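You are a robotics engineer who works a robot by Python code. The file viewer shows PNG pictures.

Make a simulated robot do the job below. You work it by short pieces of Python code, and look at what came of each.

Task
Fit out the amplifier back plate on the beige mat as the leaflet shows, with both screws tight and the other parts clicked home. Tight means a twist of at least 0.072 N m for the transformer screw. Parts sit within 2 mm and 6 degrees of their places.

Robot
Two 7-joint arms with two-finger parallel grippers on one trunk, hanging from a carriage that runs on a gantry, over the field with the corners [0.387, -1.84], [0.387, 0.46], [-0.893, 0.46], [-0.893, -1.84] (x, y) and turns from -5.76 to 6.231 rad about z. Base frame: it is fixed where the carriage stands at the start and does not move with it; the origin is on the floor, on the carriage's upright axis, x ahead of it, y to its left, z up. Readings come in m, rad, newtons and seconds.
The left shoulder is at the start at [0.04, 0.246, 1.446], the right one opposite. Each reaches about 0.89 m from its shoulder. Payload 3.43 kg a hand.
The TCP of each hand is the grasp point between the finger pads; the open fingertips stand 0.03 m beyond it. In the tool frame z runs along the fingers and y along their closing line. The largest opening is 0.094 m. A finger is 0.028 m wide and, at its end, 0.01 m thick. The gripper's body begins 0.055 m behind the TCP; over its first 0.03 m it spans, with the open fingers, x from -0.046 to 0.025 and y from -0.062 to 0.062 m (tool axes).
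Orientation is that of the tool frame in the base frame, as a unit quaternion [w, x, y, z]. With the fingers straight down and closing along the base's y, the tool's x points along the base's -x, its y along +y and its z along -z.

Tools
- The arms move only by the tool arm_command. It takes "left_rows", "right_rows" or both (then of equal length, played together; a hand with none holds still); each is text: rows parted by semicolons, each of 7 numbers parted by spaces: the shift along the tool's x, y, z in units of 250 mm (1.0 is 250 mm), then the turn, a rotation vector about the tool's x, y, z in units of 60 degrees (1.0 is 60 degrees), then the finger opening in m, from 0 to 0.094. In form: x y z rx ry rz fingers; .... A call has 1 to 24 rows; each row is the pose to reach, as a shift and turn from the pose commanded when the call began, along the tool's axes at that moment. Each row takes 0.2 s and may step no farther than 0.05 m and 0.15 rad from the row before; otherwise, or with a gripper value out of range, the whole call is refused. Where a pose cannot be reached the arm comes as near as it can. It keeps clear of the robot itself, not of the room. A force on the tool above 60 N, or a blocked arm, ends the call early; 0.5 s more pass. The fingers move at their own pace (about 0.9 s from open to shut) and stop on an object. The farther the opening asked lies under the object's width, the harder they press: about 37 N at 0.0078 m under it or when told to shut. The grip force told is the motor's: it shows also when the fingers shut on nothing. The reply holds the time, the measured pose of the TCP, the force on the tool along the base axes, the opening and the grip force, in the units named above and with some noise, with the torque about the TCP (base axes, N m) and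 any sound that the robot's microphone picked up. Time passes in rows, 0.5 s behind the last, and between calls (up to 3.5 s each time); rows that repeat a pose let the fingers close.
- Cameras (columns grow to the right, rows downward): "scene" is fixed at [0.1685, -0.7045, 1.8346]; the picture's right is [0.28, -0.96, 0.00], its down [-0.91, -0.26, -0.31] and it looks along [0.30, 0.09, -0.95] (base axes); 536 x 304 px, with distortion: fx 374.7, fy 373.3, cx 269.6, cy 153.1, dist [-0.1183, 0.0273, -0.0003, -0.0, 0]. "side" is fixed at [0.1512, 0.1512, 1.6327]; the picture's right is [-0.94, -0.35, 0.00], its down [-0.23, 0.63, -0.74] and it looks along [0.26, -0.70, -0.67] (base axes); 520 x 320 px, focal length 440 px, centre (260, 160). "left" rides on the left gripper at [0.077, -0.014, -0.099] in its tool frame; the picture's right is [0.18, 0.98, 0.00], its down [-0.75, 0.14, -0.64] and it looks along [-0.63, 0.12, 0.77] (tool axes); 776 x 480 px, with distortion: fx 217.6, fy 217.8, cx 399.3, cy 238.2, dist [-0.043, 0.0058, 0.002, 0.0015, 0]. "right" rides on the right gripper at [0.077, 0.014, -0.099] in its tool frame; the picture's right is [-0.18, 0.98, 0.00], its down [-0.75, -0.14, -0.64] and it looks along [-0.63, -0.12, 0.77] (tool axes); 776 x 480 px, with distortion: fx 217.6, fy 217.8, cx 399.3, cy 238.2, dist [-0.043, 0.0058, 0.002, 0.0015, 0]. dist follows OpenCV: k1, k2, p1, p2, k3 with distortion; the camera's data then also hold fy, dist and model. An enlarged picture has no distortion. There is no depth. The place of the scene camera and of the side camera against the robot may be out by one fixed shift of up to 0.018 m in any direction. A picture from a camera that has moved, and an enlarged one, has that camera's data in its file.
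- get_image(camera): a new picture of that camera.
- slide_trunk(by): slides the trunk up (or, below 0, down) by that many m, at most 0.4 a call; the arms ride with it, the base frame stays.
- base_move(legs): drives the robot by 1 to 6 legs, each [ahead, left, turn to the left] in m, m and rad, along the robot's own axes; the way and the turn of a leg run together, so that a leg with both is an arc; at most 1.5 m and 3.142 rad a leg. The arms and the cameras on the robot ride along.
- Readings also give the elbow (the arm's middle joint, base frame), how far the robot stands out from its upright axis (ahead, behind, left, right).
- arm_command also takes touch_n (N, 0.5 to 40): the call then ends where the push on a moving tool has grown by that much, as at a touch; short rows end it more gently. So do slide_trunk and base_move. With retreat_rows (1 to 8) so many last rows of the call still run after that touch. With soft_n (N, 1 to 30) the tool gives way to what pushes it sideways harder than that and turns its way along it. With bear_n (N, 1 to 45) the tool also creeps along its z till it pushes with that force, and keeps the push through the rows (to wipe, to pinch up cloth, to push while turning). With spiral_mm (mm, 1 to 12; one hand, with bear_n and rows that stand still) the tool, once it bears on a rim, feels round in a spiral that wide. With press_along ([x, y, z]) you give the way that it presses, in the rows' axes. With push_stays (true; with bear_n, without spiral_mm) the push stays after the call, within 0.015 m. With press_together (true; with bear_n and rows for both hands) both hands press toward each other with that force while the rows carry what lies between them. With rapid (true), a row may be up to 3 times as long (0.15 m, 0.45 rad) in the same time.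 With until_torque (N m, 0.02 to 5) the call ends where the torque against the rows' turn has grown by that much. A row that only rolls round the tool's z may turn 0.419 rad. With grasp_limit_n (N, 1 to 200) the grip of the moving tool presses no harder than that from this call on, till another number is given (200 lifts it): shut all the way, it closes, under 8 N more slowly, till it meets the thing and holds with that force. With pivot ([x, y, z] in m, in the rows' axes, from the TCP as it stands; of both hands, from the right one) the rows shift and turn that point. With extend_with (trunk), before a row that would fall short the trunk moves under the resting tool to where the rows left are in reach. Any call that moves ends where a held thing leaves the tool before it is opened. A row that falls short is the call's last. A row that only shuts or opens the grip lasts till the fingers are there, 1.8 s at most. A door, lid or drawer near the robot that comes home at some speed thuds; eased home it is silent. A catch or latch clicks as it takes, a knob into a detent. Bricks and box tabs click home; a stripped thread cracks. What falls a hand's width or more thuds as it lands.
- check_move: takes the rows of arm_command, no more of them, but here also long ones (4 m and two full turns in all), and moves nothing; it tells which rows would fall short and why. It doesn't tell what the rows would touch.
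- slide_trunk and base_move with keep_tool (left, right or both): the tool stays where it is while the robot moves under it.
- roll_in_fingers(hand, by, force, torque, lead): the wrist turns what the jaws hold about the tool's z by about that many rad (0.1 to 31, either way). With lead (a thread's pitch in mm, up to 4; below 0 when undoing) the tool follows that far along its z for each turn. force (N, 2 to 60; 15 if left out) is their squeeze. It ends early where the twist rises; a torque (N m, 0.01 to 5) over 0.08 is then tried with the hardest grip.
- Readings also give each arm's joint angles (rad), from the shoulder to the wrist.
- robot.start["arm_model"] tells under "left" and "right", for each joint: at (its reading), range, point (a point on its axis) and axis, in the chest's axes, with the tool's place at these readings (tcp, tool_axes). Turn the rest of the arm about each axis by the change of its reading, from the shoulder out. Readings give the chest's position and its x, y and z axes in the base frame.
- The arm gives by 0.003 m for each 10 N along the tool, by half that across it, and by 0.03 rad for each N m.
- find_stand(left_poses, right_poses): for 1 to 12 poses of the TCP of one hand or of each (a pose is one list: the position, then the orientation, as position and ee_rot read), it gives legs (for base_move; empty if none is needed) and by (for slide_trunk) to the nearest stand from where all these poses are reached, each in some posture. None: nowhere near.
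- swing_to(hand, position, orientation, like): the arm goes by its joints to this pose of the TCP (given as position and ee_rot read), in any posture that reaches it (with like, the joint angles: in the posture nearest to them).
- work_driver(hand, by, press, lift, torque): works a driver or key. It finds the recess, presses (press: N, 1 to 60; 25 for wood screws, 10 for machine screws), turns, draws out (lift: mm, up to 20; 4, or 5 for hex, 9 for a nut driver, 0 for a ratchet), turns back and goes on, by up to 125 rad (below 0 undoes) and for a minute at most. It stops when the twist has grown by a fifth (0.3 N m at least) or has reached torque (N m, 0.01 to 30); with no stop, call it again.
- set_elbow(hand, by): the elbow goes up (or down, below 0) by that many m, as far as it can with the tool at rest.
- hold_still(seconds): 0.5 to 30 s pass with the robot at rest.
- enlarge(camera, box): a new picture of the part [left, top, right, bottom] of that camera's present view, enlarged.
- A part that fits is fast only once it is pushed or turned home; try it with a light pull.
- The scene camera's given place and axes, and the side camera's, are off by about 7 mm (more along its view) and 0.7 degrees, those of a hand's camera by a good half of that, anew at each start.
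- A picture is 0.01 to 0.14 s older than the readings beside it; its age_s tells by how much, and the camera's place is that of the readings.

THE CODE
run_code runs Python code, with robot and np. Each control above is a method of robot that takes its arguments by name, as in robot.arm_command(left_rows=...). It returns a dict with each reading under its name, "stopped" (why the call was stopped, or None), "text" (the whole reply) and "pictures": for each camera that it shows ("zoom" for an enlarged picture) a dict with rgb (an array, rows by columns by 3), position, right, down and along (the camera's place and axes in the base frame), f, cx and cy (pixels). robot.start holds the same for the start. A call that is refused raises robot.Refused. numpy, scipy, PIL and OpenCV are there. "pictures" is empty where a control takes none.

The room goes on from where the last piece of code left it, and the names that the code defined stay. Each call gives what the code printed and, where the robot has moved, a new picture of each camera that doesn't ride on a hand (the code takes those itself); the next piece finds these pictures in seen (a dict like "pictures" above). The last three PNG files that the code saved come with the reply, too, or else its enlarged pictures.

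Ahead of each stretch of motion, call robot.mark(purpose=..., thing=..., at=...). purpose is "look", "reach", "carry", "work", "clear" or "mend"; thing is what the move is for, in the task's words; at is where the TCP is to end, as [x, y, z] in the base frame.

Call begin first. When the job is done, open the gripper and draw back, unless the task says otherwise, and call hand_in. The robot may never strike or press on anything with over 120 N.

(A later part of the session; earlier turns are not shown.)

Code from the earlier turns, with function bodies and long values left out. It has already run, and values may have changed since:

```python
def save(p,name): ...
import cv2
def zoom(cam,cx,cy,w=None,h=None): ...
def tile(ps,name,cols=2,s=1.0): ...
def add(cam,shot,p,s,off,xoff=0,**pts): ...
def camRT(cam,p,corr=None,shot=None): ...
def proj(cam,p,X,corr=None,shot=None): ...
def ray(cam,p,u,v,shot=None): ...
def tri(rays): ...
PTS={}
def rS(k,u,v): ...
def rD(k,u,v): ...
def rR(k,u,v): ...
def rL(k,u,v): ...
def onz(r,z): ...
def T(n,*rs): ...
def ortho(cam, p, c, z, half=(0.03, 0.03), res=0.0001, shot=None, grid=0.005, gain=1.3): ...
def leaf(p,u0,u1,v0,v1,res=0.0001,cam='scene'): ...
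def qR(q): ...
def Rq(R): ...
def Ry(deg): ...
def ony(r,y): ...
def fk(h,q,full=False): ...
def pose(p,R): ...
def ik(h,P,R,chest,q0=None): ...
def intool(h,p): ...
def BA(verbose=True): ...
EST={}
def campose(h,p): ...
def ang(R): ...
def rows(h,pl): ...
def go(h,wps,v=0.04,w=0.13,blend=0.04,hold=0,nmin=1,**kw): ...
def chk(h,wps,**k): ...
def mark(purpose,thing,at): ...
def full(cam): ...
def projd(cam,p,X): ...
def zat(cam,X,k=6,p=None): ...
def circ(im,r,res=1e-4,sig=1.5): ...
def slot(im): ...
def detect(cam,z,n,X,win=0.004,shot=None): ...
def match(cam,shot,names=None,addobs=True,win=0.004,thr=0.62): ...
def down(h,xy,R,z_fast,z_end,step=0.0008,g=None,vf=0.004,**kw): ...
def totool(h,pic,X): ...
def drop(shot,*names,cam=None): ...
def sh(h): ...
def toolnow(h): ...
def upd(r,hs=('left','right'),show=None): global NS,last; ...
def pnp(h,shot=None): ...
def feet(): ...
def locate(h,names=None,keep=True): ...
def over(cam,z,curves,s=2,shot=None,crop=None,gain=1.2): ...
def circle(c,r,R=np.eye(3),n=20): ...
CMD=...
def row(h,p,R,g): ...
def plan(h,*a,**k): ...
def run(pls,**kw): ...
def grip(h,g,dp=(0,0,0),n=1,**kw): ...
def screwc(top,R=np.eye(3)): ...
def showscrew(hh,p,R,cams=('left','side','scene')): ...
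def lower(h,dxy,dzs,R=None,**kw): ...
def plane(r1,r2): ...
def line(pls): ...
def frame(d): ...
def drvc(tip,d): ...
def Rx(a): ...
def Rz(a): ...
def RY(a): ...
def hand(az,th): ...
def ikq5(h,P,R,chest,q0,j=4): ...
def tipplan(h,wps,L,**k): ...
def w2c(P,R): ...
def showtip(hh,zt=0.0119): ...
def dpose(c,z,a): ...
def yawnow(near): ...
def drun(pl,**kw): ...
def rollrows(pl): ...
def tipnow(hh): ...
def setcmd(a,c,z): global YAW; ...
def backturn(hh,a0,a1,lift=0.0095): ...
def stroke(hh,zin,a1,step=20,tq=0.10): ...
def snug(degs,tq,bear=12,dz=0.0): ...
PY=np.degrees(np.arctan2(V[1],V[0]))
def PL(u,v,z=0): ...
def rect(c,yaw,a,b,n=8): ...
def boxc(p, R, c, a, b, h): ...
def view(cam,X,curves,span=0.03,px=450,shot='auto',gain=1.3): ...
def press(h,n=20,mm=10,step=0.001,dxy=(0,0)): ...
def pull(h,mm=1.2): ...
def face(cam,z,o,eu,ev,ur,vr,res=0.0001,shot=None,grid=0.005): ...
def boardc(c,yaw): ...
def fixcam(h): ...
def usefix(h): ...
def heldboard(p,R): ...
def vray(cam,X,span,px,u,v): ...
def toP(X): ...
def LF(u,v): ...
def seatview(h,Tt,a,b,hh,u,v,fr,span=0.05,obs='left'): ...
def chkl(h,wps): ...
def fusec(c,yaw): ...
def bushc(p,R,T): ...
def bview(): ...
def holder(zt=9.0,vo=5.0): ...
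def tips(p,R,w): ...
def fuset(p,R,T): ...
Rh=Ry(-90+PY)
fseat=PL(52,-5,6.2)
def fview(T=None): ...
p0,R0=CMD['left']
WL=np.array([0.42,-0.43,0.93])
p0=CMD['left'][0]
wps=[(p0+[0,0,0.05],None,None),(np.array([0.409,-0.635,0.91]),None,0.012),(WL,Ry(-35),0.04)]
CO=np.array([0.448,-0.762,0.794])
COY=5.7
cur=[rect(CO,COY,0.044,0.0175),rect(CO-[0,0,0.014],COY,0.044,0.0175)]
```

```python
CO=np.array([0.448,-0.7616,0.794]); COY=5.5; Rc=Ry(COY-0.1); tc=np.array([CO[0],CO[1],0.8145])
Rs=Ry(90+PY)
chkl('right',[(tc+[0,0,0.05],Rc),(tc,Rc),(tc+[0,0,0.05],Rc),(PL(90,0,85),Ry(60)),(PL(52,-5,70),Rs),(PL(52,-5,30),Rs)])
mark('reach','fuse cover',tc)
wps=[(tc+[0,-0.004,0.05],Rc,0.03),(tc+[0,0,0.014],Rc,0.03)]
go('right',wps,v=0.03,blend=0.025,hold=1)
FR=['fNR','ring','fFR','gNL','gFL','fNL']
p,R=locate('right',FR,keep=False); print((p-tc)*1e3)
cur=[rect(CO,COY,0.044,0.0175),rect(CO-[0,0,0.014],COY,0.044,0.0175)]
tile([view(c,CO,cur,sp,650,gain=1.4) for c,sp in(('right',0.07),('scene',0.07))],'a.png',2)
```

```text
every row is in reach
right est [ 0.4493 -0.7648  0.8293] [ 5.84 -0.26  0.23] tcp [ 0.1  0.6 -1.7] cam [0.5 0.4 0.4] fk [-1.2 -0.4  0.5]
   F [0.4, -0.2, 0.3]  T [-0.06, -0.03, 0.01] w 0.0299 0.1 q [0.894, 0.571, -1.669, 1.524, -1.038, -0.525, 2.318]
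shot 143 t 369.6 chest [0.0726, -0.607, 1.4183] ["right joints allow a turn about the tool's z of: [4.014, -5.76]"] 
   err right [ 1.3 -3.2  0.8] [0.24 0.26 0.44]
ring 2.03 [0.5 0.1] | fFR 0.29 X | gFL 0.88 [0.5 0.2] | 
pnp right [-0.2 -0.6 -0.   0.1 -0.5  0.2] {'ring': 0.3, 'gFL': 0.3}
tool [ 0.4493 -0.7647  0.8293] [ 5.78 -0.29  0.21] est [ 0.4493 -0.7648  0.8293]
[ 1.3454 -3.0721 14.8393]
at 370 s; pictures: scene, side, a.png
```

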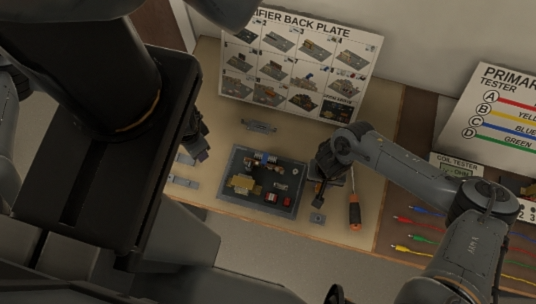

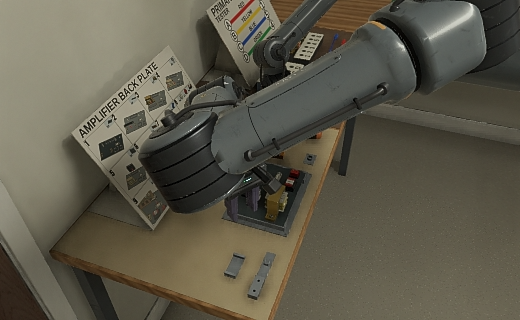

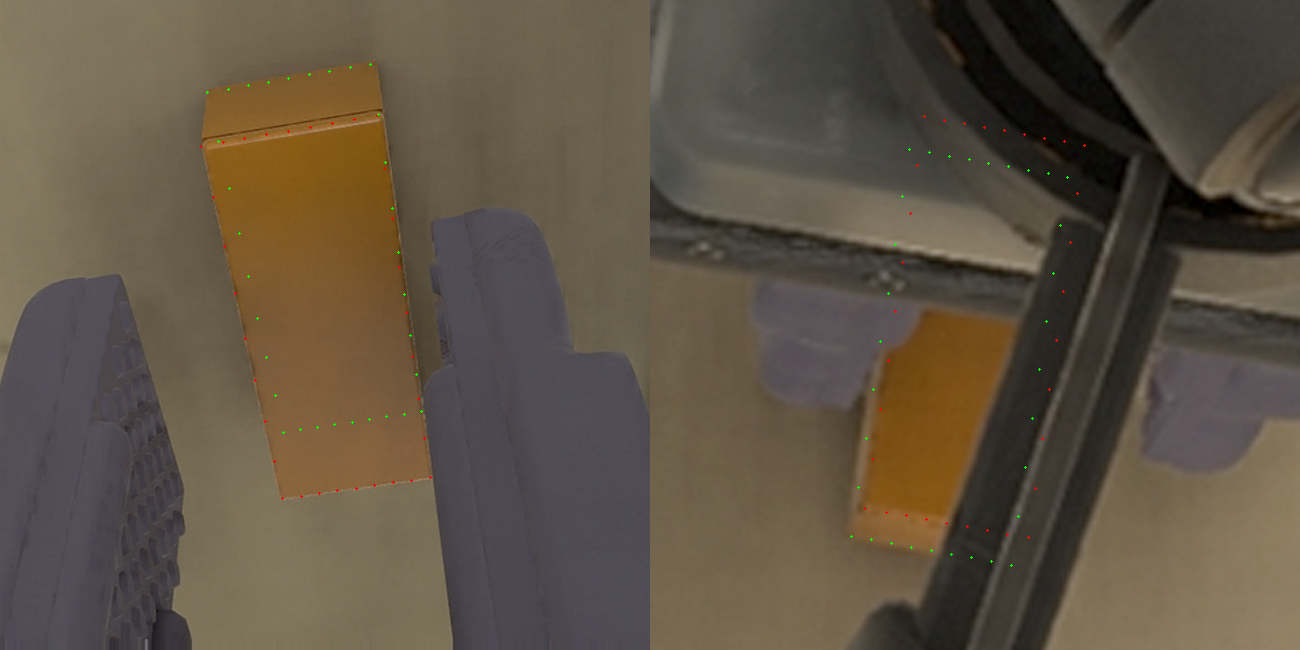

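```python
lower('right',(-0.001,0.0025),[0.004,0.008,0.012,0.0145],touch_n=3)
FR=['fNR','ring','gNL','gFL','fNL']
p,R=locate('right',FR,keep=False); print((p-tc)*1e3)
locate('left',['fFL','fNL','gFL','gNL'],keep=False)
tile([view(c,CO,cur,sp,650,gain=1.4) for c,sp in(('right',0.07),('scene',0.07),('left',0.08))],'a.png',3)
```

```text
right est [ 0.4465 -0.7611  0.8144] [ 5.36 -0.18  0.26] tcp [-1.4  1.  -0.5] cam [ 1.8 -0.6 -0.4] fk [-1.1 -0.3  0.5]
   F [-0.9, -0.3, -0.2]  T [0.01, 0.01, -0.01] w 0.0299 0.0 q [0.869, 0.548, -1.674, 1.48, -1.004, -0.531, 2.297]
shot 144 t 371.0 chest [0.0725, -0.6069, 1.4183] ["right joints allow a turn about the tool's z of: [3.84, -5.76]"] 
   err right [-0.5 -2.   0.4] [ 0.26  0.18 -0.04]
ring 2.05 [1.8 0.1] | gFL 0.87 [1.8 0. ] | 
pnp right [-0.1 -1.  -1.4  0.9  0.3 -0.3] {'ring': 0.3, 'gFL': 0.3}
tool [ 0.4466 -0.7616  0.8143] [ 5.31 -0.22  0.33] est [ 0.4465 -0.7611  0.8144]
[-1.44   -0.0331 -0.2126]
fFL 0.89 [-0.5  0.5] | fNL 0.94 [-0.3  0.4] | gFL 0.88 [-0.3  1. ] | gNL 0.87 [-0.3  0.8] | 
pnp left [-0.1  0.3  0.  -0.7 -0.3 -0.1] {'fFL': 0.1, 'fNL': 0.1, 'gFL': 0.3, 'gNL': 0.3}
tool [ 0.4168 -0.4305  0.9298] [-34.96   0.21  -0.5 ] est [ 0.4169 -0.43    0.9303]
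at 371 s; pictures: scene, side, a.png
```

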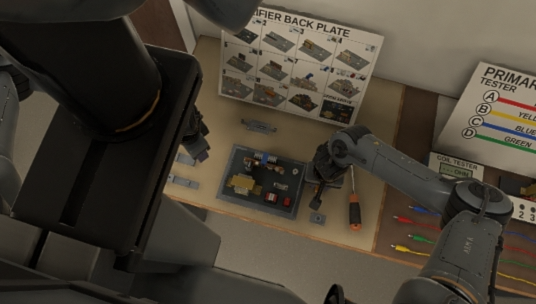

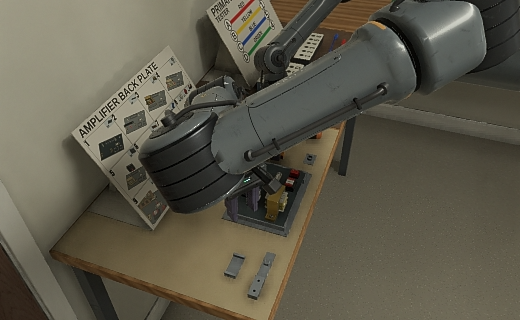

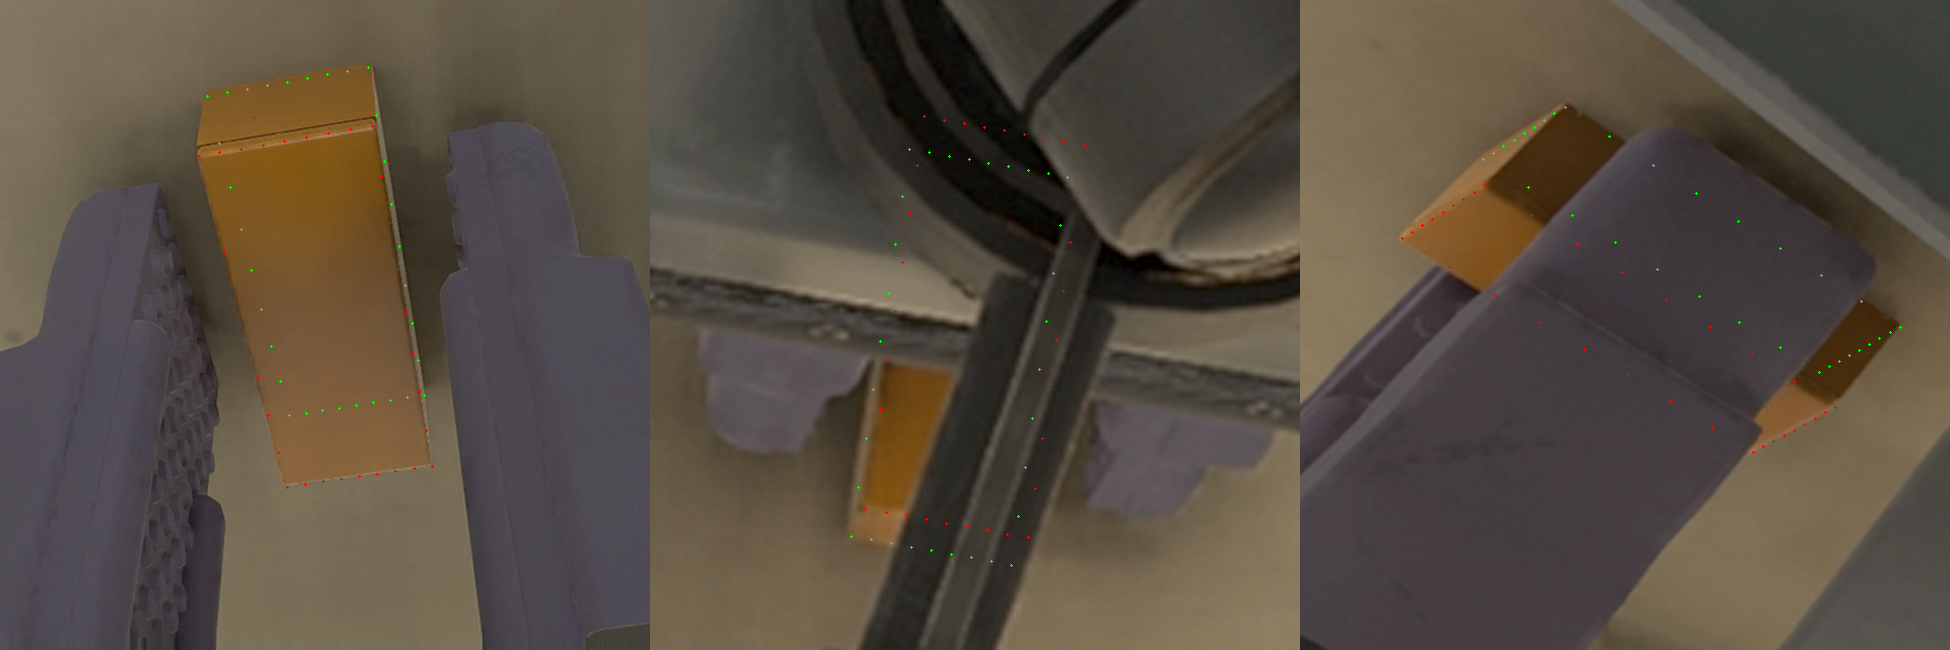

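```python
grip('right',0.0,dp=(0.001,0,0),n=2,grasp_limit_n=25)
p,R=locate('right',FR,keep=False)
locate('left',['fFL','fNL','gFL','gNL'],keep=False)
Tc=R.T@(CO-p); print(Tc*1e3); Tc[1]=0
cur=boxc(p,R,Tc,0.044,0.0175,0.014)
tile([view(c,CO,cur,sp,650,gain=1.4) for c,sp in(('right',0.06),('scene',0.07),('left',0.08))],'a.png',3)
```

```text
right est [ 0.4487 -0.7612  0.8146] [ 5.35 -0.24  0.27] tcp [-0.1  1.4 -0.6] cam [-0.   0.3 -0.4] fk [-0.9 -0.9  0.7]
   F [0.6, 0.0, 0.6]  T [-0.01, 0.01, -0.01] w 0.0175 21.0 q [0.871, 0.548, -1.672, 1.475, -1.004, -0.527, 2.293]
shot 145 t 372.0 chest [0.0725, -0.6069, 1.4183] ["right joints allow a turn about the tool's z of: [3.84, -5.76]"] 
   err right [ 0.7 -2.1  0.6] [ 0.27  0.24 -0.05]
ring 2.08 [0.6 0.9] | gFL 0.86 [0.6 0.9] | 
pnp right [-0.9 -0.3 -0.3  0.3 -0.3 -0.3] {'ring': 0.0, 'gFL': 0.1}
tool [ 0.4481 -0.7618  0.8142] [ 5.28 -0.29  0.3 ] est [ 0.4487 -0.7612  0.8146]
fFL 0.9 [-0.1 -0.2] | fNL 0.93 [-0.2 -0.1] | gFL 0.88 [-0.5 -0.6] | gNL 0.87 [-0.6 -0.7] | 
pnp left [-0.2 -0.1  0.2 -0.2  1.4 -0.4] {'fFL': 0.2, 'fNL': 0.2, 'gFL': 0.2, 'gNL': 0.4}
tool [ 0.4167 -0.4303  0.9299] [-34.94   0.2   -0.49] est [ 0.4171 -0.43    0.9303]
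[ 0.0149  0.0771 20.1986]
at 372 s; pictures: scene, side, a.png
```

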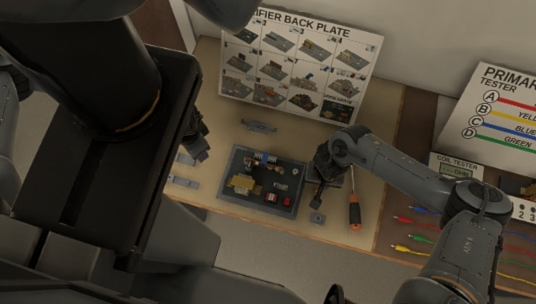

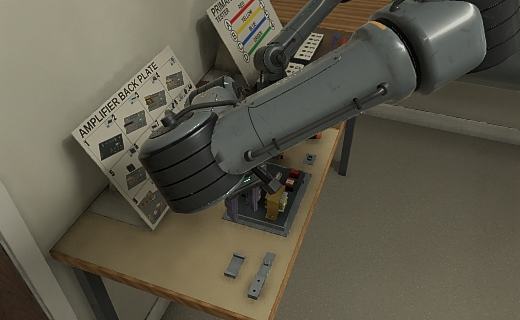

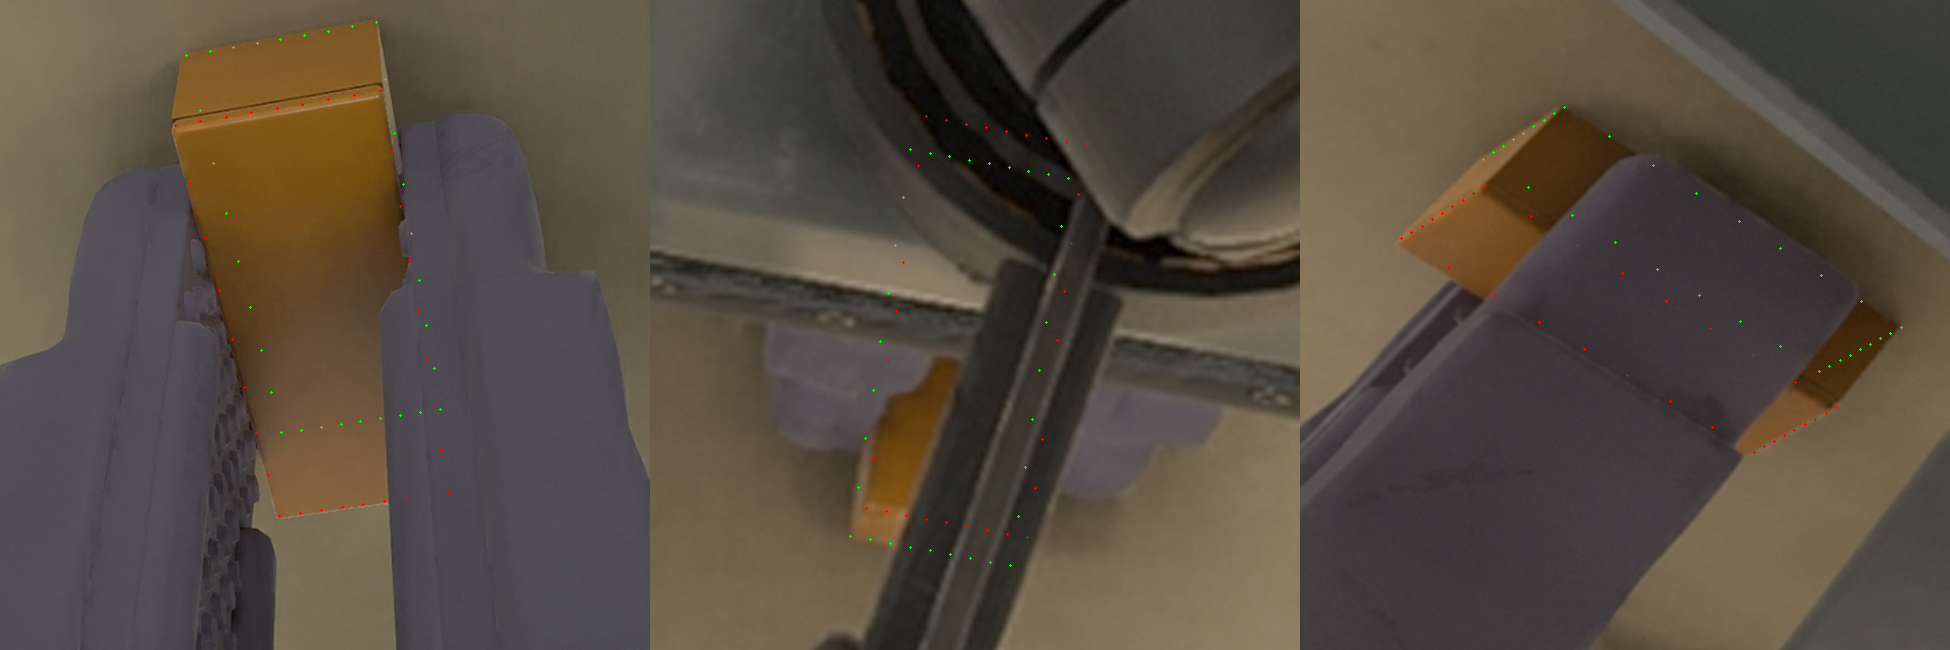

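```python
seat=PL(52,-5,0)-Rs@(Tc+[0,0,0.014]); print(seat)
mark('carry','fuse cover',seat)
p0=CMD['right'][0]
wps=[(p0+[0,0,0.03],None,None),(np.array([0.437,-0.745,0.878]),Ry(25),None),(seat+[0,-0.004,0.048],Rs,None),(seat+[0,0,0.014],Rs,None)]
chk('right',wps,v=0.025,blend=0.02)
go('right',wps,v=0.025,blend=0.02,hold=1)
FR=['fNR','fFR','ring','gNL','gFL']
def cview():
    p,R=locate('right',FR,keep=False); locate('left',['fFL','fNL','gFL','gNL'],keep=False)
    print('off u,v,z',toP(p+R@(Tc+[0,0,0.014]))-[52,-5,0])
    cur=boxc(p,R,Tc,0.044,0.0175,0.014)+[rect(PL(52,-5,3),PY,0.013,0.039)]
    tile([view(c,PL(52,-5,10),cur,sp,650,gain=1.5) for c,sp in(('right',0.07),('left',0.08),('scene',0.07))],'a.png',3)
    return p,R
p,R=cview()
```

```text
[ 0.4098 -0.6577  0.8299]
15 every row is in reach
right est [ 0.4095 -0.6589  0.8447] [90.31  0.02  0.14] tcp [ 0.   0.7 -0.5] cam [ 0.3 -0.1  0.3] fk [-1.2 -0.6  0.5]
   F [1.0, 0.3, -0.4]  T [-0.01, -0.04, -0.04] w 0.0174 20.7 q [1.051, 0.29, -1.925, 1.559, -1.047, -0.49, 1.237]
shot 146 t 375.5 chest [0.0725, -0.6069, 1.4182] ["right joints allow a turn about the tool's z of: [5.236, -4.538]"] 
   err right [-0.3 -1.2  0.7] [ 0.14 -0.02  0.25]
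fNR 0.76 X | fFR 0.84 [0.8 0.3] | 
pnp right [ 0.4 -0.4  0.1  0.2  0.3  0.3] {'fFR': 0.0}
tool [ 0.4093 -0.6592  0.8447] [90.26  0.03  0.14] est [ 0.4095 -0.6589  0.8447]
fFL 0.9 [-0.1 -0.2] | fNL 0.94 [-0.2  0. ] | gFL 0.88 [-0.5 -0.5] | gNL 0.87 [-0.6 -0.6] | 
pnp left [-0.2 -0.   0.2  0.   1.4 -0.5] {'fFL': 0.0, 'fNL': 0.1, 'gFL': 0.2, 'gNL': 0.3}
tool [ 0.4168 -0.4305  0.93  ] [-34.95   0.19  -0.5 ] est [ 0.4172 -0.43    0.9302]
off u,v,z [ 1.4 -0.4 14.7]
at 376 s; pictures: scene, side, a.png
```

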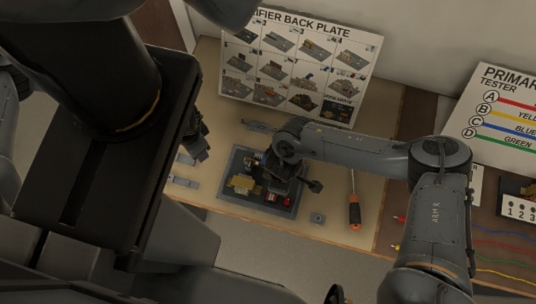

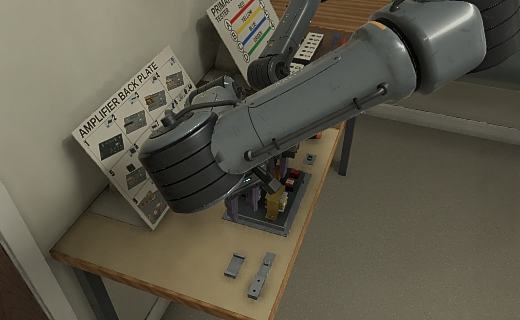

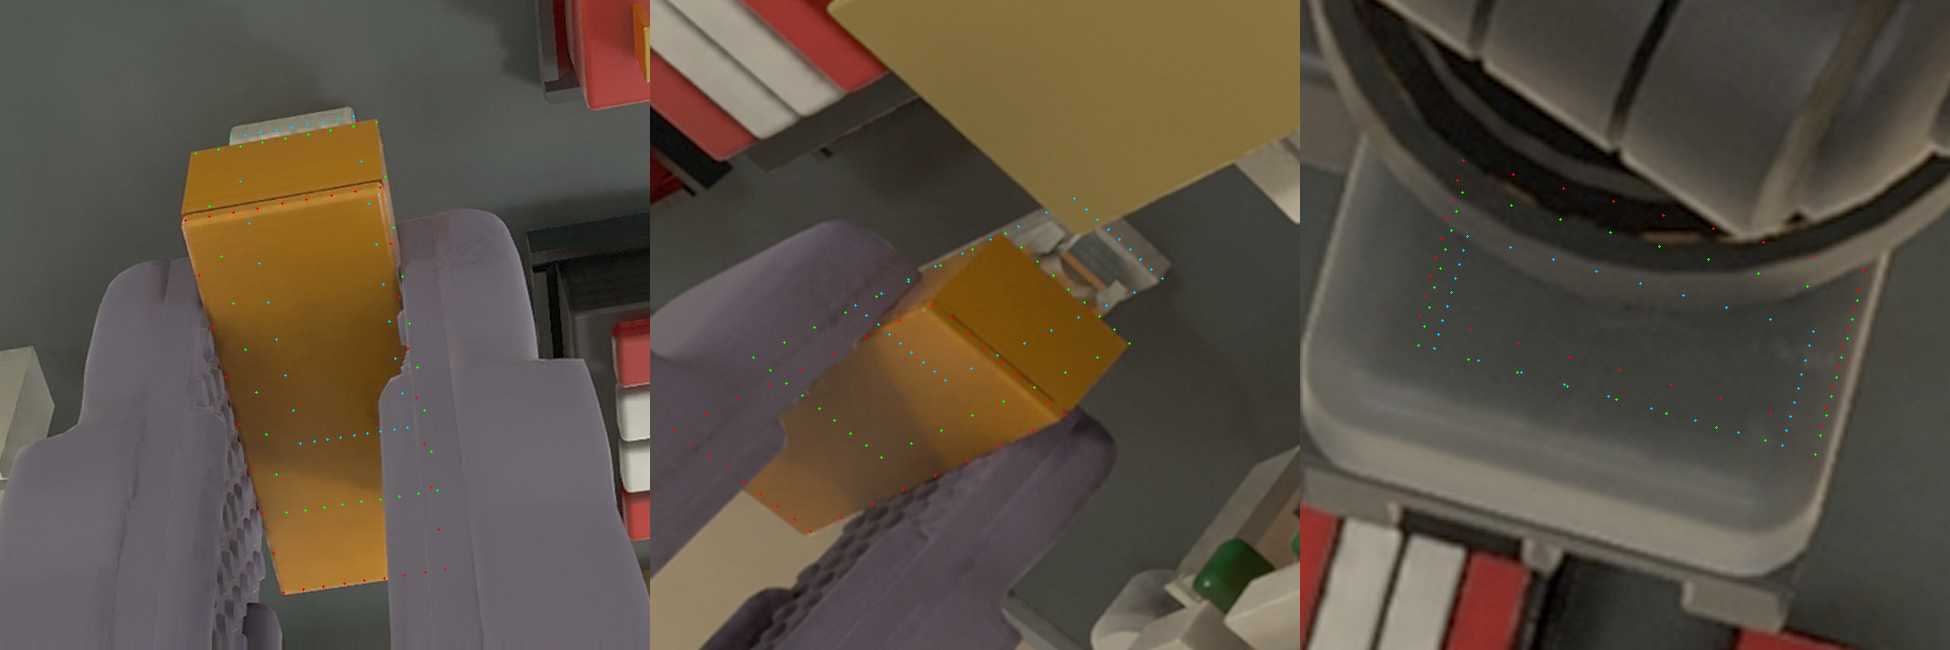

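```python
lower('right',(0.0002,0.0008),[0.002,0.004,0.0055,0.007,0.0085,0.0095],touch_n=3)
p,R=cview()
```

```text
right est [ 0.4086 -0.6586  0.8342] [90.28  0.13  0.19] tcp [-1.2  0.4 -0.1] cam [ 0.4 -0.2 -0. ] fk [-0.7 -0.6  0.5]
   F [1.7, 0.3, 0.8]  T [0.01, -0.04, 0.03] w 0.0174 21.6 q [1.033, 0.283, -1.932, 1.529, -1.021, -0.494, 1.213]
shot 147 t 377.0 chest [0.0726, -0.6068, 1.4182] ["right joints allow a turn about the tool's z of: [5.061, -4.538]"] 
   err right [-1.4 -1.7 -0.3] [ 0.19 -0.13  0.21]
fNR 0.75 X | fFR 0.84 [1.2 0.5] | 
pnp right [ 0.6 -0.7  0.1  0.3  0.4  0.4] {'fFR': 0.1}
tool [ 0.4083 -0.6592  0.8336] [90.25  0.23  0.22] est [ 0.4086 -0.6586  0.8342]
fFL 0.91 [-0.2 -0.2] | fNL 0.94 [-0.3 -0.1] | gFL 0.9 [-0.6 -0.6] | gNL 0.88 [-0.7 -0.7] | 
pnp left [-0.1 -0.1  0.2 -0.3  1.4 -0.4] {'fFL': 0.2, 'fNL': 0.2, 'gFL': 0.2, 'gNL': 0.4}
tool [ 0.4169 -0.4302  0.9299] [-34.94   0.21  -0.49] est [ 0.4173 -0.4298  0.9302]
off u,v,z [ 1.4 -1.4  3.7]
at 377 s; pictures: scene, side, a.png
```

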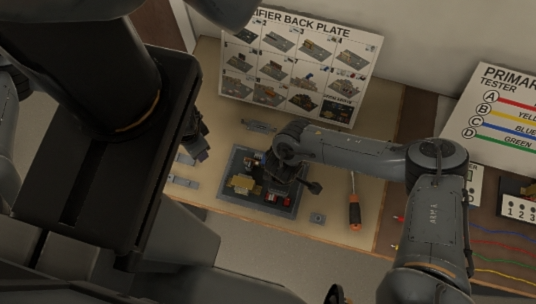

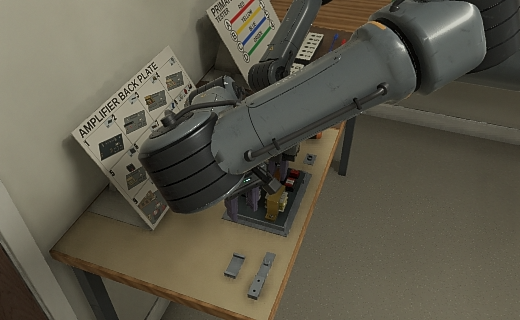

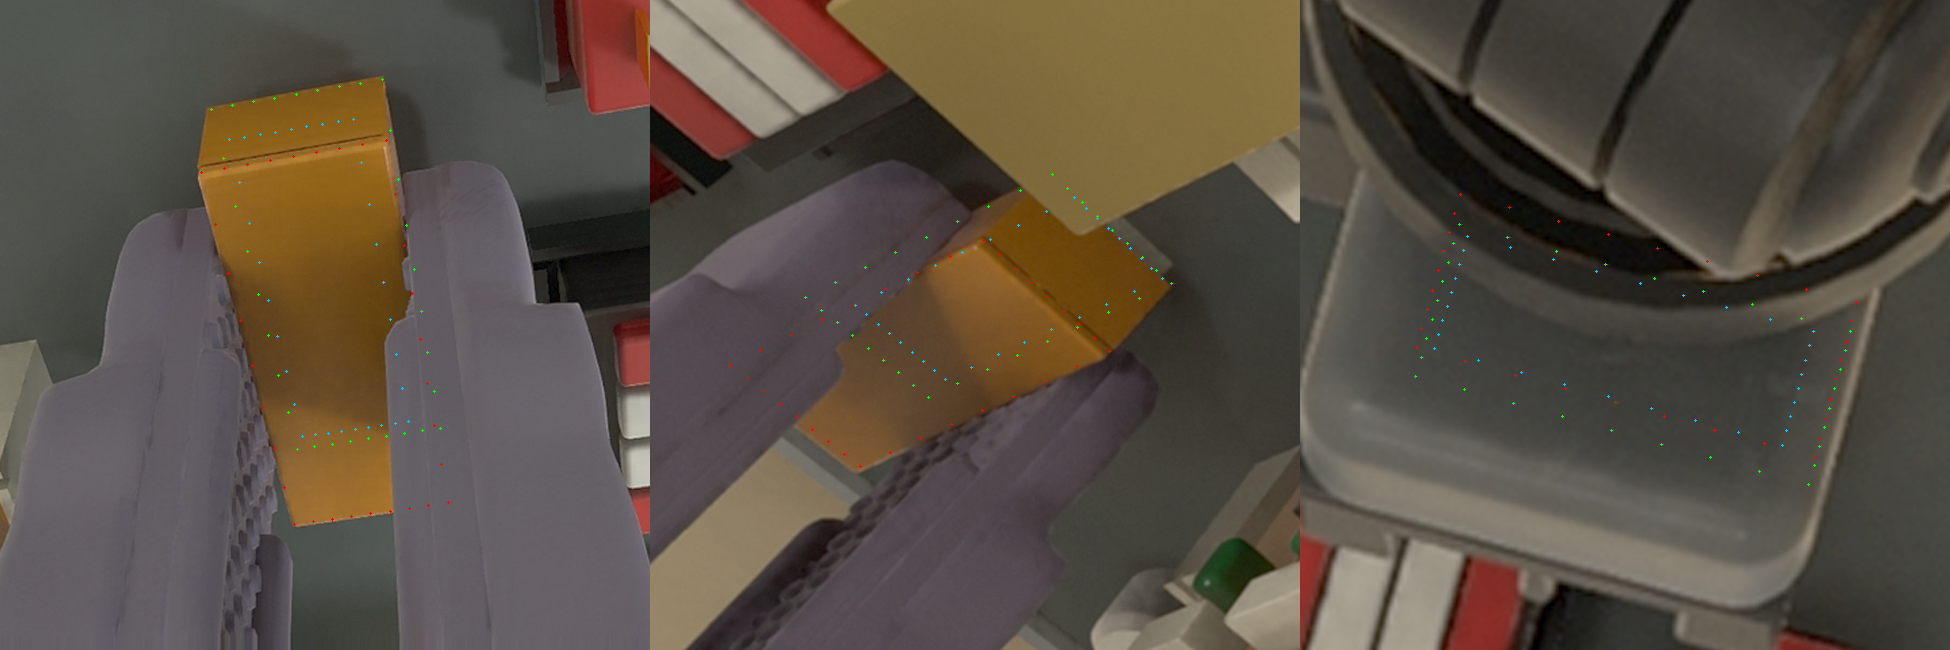

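```python
lower('right',(0.0012,0.0012),[0.0,0.0002]+list(np.arange(0.0007,0.0065,0.0007)),touch_n=5)
p,R=cview()
```

```text
right est [ 0.4101 -0.6578  0.8297] [90.26 -0.15  0.04] tcp [-0.2 -0.2 -0.5] cam [ 0.8 -0.4  0.5] fk [-1.3 -0.3  0.6]
   F [0.2, 0.7, -0.7]  T [-0.02, 0.09, 0.0] w 0.0174 21.3 q [1.026, 0.274, -1.932, 1.506, -1.016, -0.487, 1.201]
shot 148 t 379.6 chest [0.0724, -0.6068, 1.4182] ["right joints allow a turn about the tool's z of: [5.061, -4.538]", 'heard: snap', "stopped in row 10 (right hand): the force on the tool changed by as much as was asked; the commanded pose now lies on the row's line, as far along as the tool got"] 
   err right [-1. -2.  0.] [0.04 0.15 0.2 ]
fNR 0.73 X | fFR 0.83 [ 1.2 -0.4] | 
pnp right [ 0.8 -0.1  0.5 -0.1  0.6  0.2] {'fFR': 0.0}
tool [ 0.4101 -0.6578  0.8298] [90.31 -0.2   0.08] est [ 0.4101 -0.6578  0.8297]
fFL 0.91 [-0.1 -0.2] | fNL 0.94 [-0.3  0. ] | gFL 0.88 [-0.6 -0.6] | gNL 0.87 [-0.6 -0.7] | 
pnp left [-0.2 -0.   0.4  0.1  1.2 -0.5] {'fFL': 0.0, 'fNL': 0.1, 'gFL': 0.1, 'gNL': 0.2}
tool [ 0.4167 -0.4303  0.9298] [-34.95   0.17  -0.5 ] est [ 0.4171 -0.4299  0.9302]
off u,v,z [ 0.   0.2 -0.1]
at 380 s; pictures: scene, side, a.png
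```

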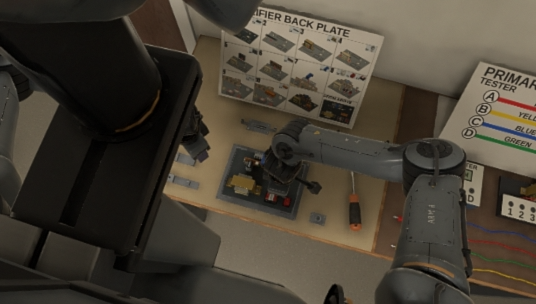

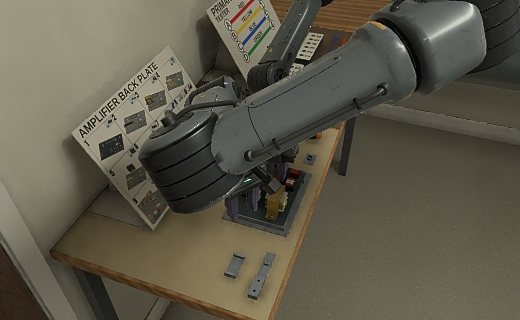

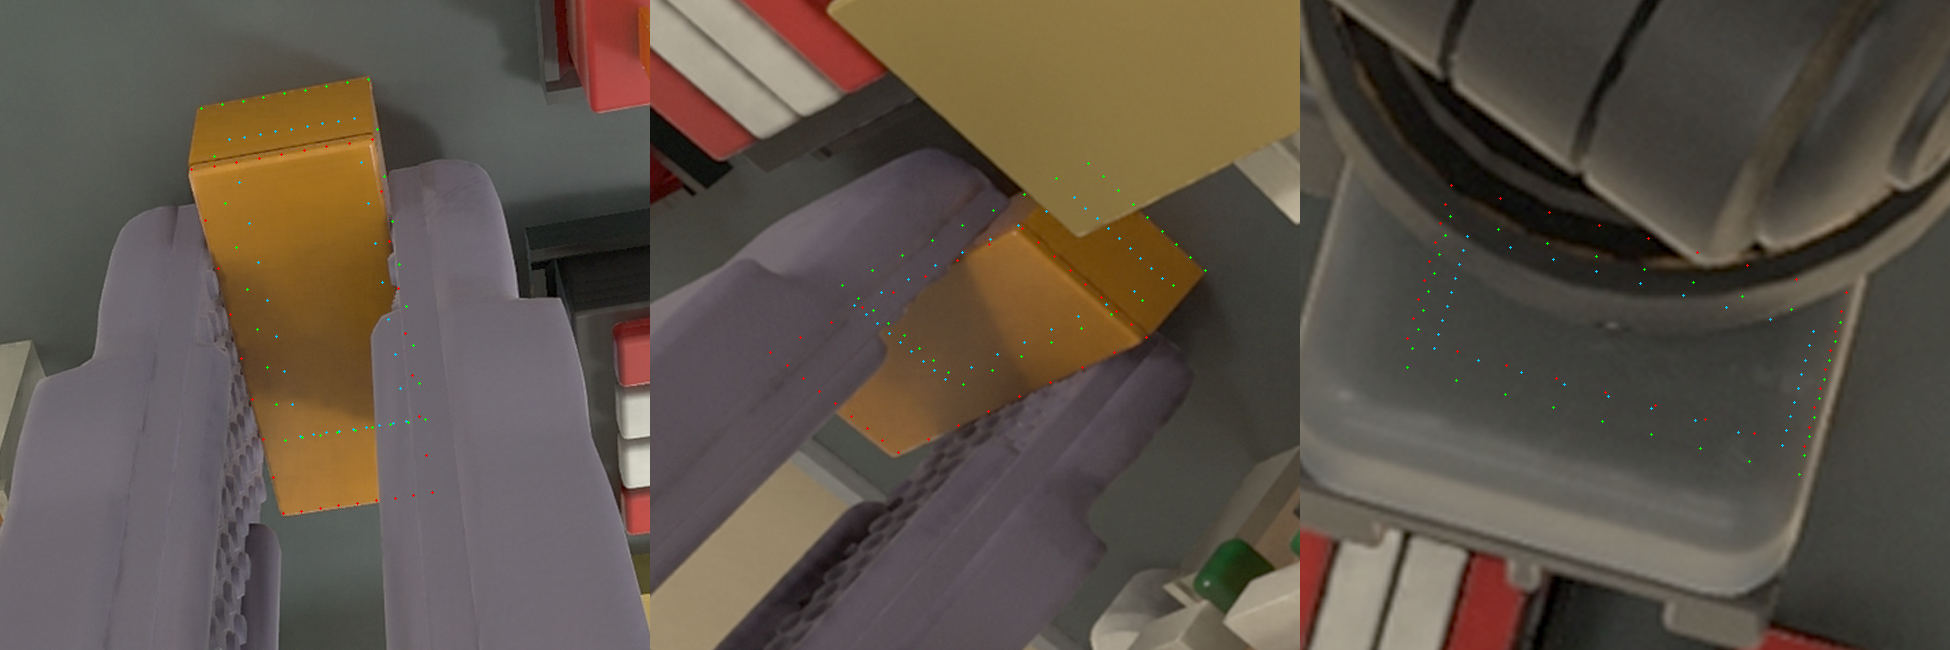

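```python
mark('work','fuse cover',EST['right'][0])
press('right',14)
pull('right',1.0)
p,R=cview()
```

```text
right est [ 0.4103 -0.6578  0.8297] [90.3  -0.13  0.03] tcp [-0.4 -0.2 -0.5] cam [ 0.6 -0.3  0.5] fk [-1.3 -0.3  0.7]
   F [-0.6, -0.2, 0.9]  T [-0.02, 0.06, 0.0] w 0.0174 21.7 q [1.025, 0.274, -1.93, 1.506, -1.018, -0.489, 1.199]
shot 149 t 381.6 chest [0.0725, -0.6069, 1.4181] ["right joints allow a turn about the tool's z of: [5.061, -4.538]", "stopped in row 7 (right hand): the force on the tool changed by as much as was asked; the commanded pose now lies on the row's line, as far along as the tool got"] 
   err right [-0.9 -2.   0. ] [0.03 0.13 0.24]
   sank 0.0
right est [ 0.41   -0.6576  0.8297] [90.32 -0.18  0.1 ] tcp [-0.1 -0.4 -0.5] cam [ 0.9 -0.6  0.5] fk [-1.6 -0.1  0.7]
   F [0.4, 1.5, -3.2] [0.57, 2.3, -3.23] T [-0.03, 0.11, -0.01] w 0.0174 21.5 q [1.025, 0.276, -1.93, 1.508, -1.016, -0.487, 1.197]
shot 150 t 382.2 chest [0.0724, -0.6066, 1.4181] ["right joints allow a turn about the tool's z of: [5.061, -4.538]"] 
   err right [-1.2 -1.8 -1. ] [0.1  0.18 0.25]
   rose -0.0
fNR 0.73 X | fFR 0.83 [ 1.1 -0.4] | 
pnp right [ 0.8 -0.   0.5 -0.1  0.6  0.2] {'fFR': 0.0}
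tool [ 0.4101 -0.6578  0.8298] [90.31 -0.22  0.14] est [ 0.41   -0.6576  0.8297]
fFL 0.9 [-0.2 -0.2] | fNL 0.94 [-0.4  0. ] | gFL 0.87 [-0.6 -0.7] | gNL 0.89 [-0.7 -0.8] | 
pnp left [-0.2  0.1  0.4  0.1  1.2 -0.3] {'fFL': 0.1, 'fNL': 0.2, 'gFL': 0.2, 'gNL': 0.3}
tool [ 0.4167 -0.4299  0.93  ] [-34.95   0.18  -0.47] est [ 0.4171 -0.4295  0.9302]
off u,v,z [ 0.   0.2 -0.1]
at 382 s; pictures: scene, side, a.png
```

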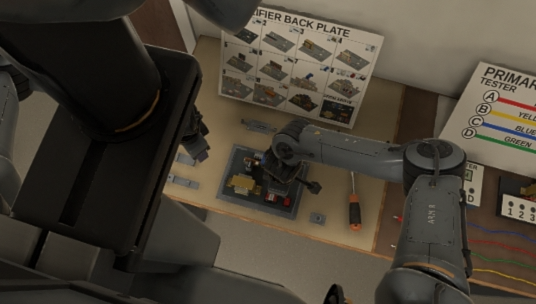

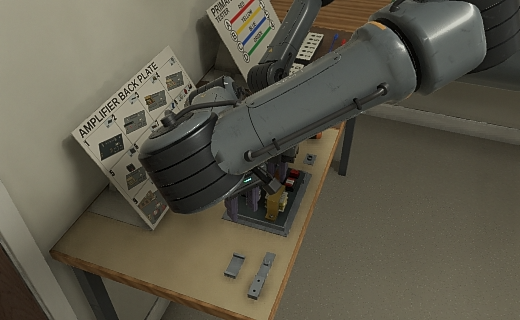

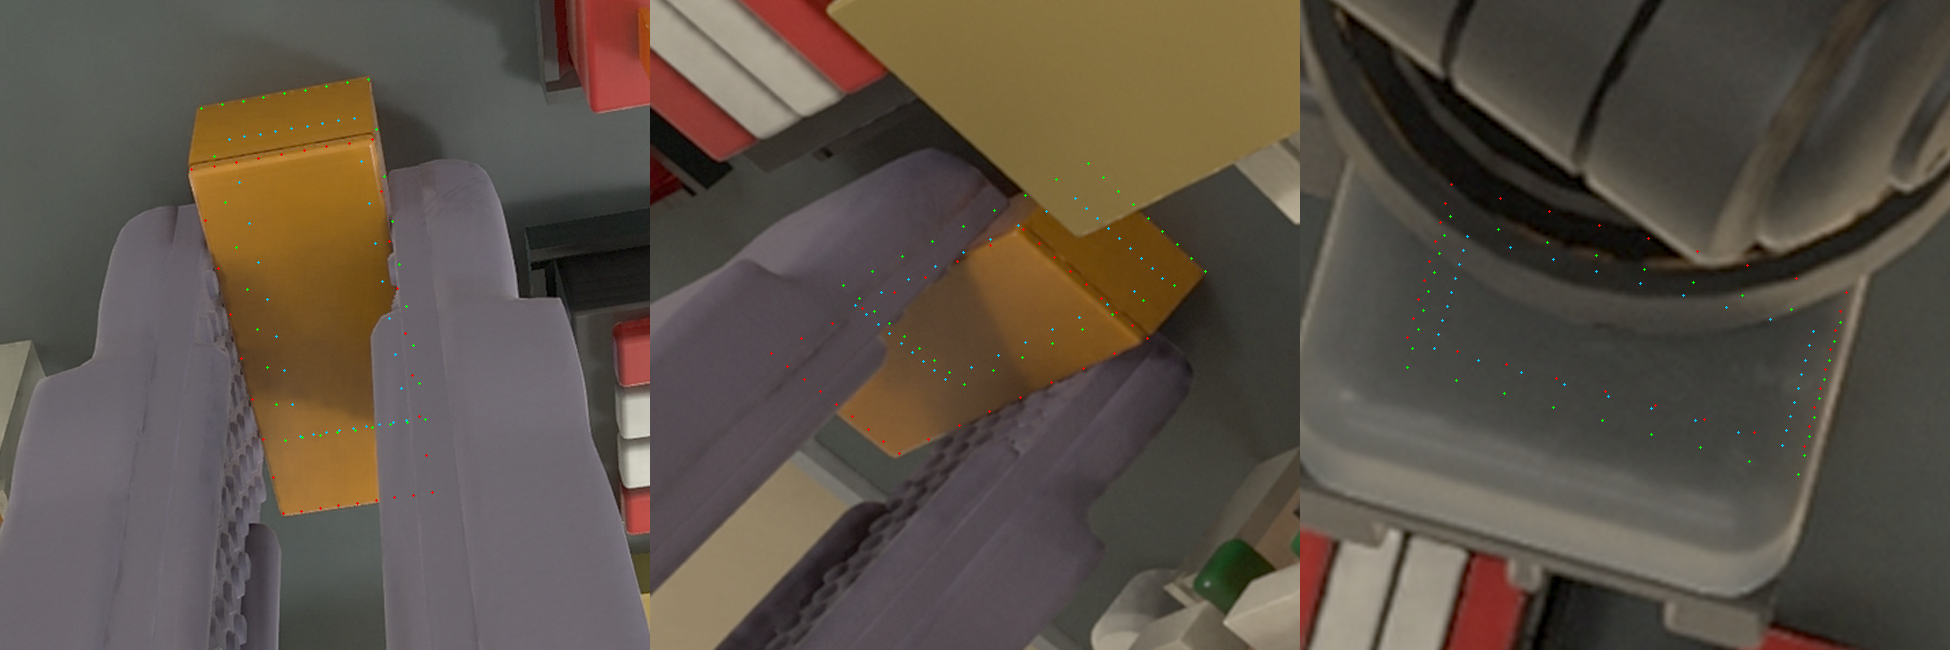

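```python
WR=np.array([0.42,-0.82,0.94])
mark('clear','fuse cover',WR)
grip('right',0.0235,dp=(0,0,-0.0006),n=1)
p0=CMD['right'][0]
wps=[(p0+[0,0,0.05],None,None),(np.array([0.411,-0.68,0.91]),None,0.03),(WR,Ry(40),0.04)]
go('right',wps,v=0.035,blend=0.025)
locate('right',['fNR','fFR','ring','gNL','gFL'],keep=False); locate('left',['fFL','fNL','gFL','gNL'],keep=False)
z=zat('scene',PL(0,0,10),k=3.6)
o=ortho('scene',z,PL(0,0,0),0.800,half=(0.09,0.12),res=0.00022,grid=0,gain=1.6)
lf=zoom('scene',336,110,w=60)
tile([o,cv2.resize(np.asarray(lf['rgb']).astype(np.uint8),None,fx=2,fy=2,interpolation=cv2.INTER_CUBIC)],'a.png',1)
tile([view('right',PL(10,0,15),[],0.26,850,gain=1.5),view('left',PL(-10,0,15),[],0.26,850,gain=1.5)],'b.png',2)
print(PTS['hL'],PTS['hR'])
```

```text
right est [ 0.4109 -0.6574  0.8303] [90.28 -0.11  0.09] tcp [-0.5  0.7  0.5] cam [ 0.8 -0.9 -1.3] fk [-1.4 -0.4  1.2]
   F [-0.4, -0.1, 0.2]  T [-0.02, 0.02, 0.01] w 0.0233 0.2 q [1.026, 0.276, -1.927, 1.508, -1.019, -0.487, 1.199]
shot 151 t 383.9 chest [0.0724, -0.6069, 1.4182] ["right joints allow a turn about the tool's z of: [5.061, -4.538]"] 
   err right [-0.3 -1.7  0.2] [0.09 0.11 0.21]
right est [ 0.4218 -0.823   0.9409] [39.95 -0.32  0.37] tcp [-1.3 -0.4  0.4] cam [-0.2 -0.2  0.4] fk [-0.5 -0.2  0.5]
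   F [-0.4, -0.5, 0.1]  T [0.02, -0.03, -0.03] w 0.0404 0.1 q [1.127, 0.846, -1.744, 1.965, -1.196, -0.452, 1.946]
shot 152 t 386.5 chest [0.0738, -0.6058, 1.419] ["right joints allow a turn about the tool's z of: [1.047, -5.061]"] 
   err right [ 1.8 -3.   0.9] [ 0.37  0.32 -0.05]
fNR 0.91 [0.3 0.3] | fFR 0.26 X | ring 2.14 [0.4 0.4] | gNL 0.88 [0.4 0.4] | gFL 0.9 [0.4 0.4] | 
pnp right [-0.1 -0.3 -0.3  0.4 -0.4  0.6] {'fNR': 0.4, 'ring': 0.1, 'gNL': 0.2, 'gFL': 0.1}
tool [ 0.4213 -0.8236  0.9413] [39.9  -0.23  0.44] est [ 0.4218 -0.823   0.9409]
fFL 0.91 [ 0.  -0.1] | fNL 0.94 [-0.2  0.1] | gFL 0.88 [-0.5 -0.5] | gNL 0.89 [-0.5 -0.6] | 
pnp left [-0.3 -0.   0.3  0.1  1.2 -0.5] {'fFL': 0.0, 'fNL': 0.1, 'gFL': 0.1, 'gNL': 0.2}
tool [ 0.4166 -0.4304  0.9297] [-34.95   0.16  -0.5 ] est [ 0.418  -0.4295  0.9301]
[ 0.3808 -0.5214  0.7958] [ 0.3809 -0.5974  0.7958]
at 386 s; pictures: scene, side, a.png, b.png
```

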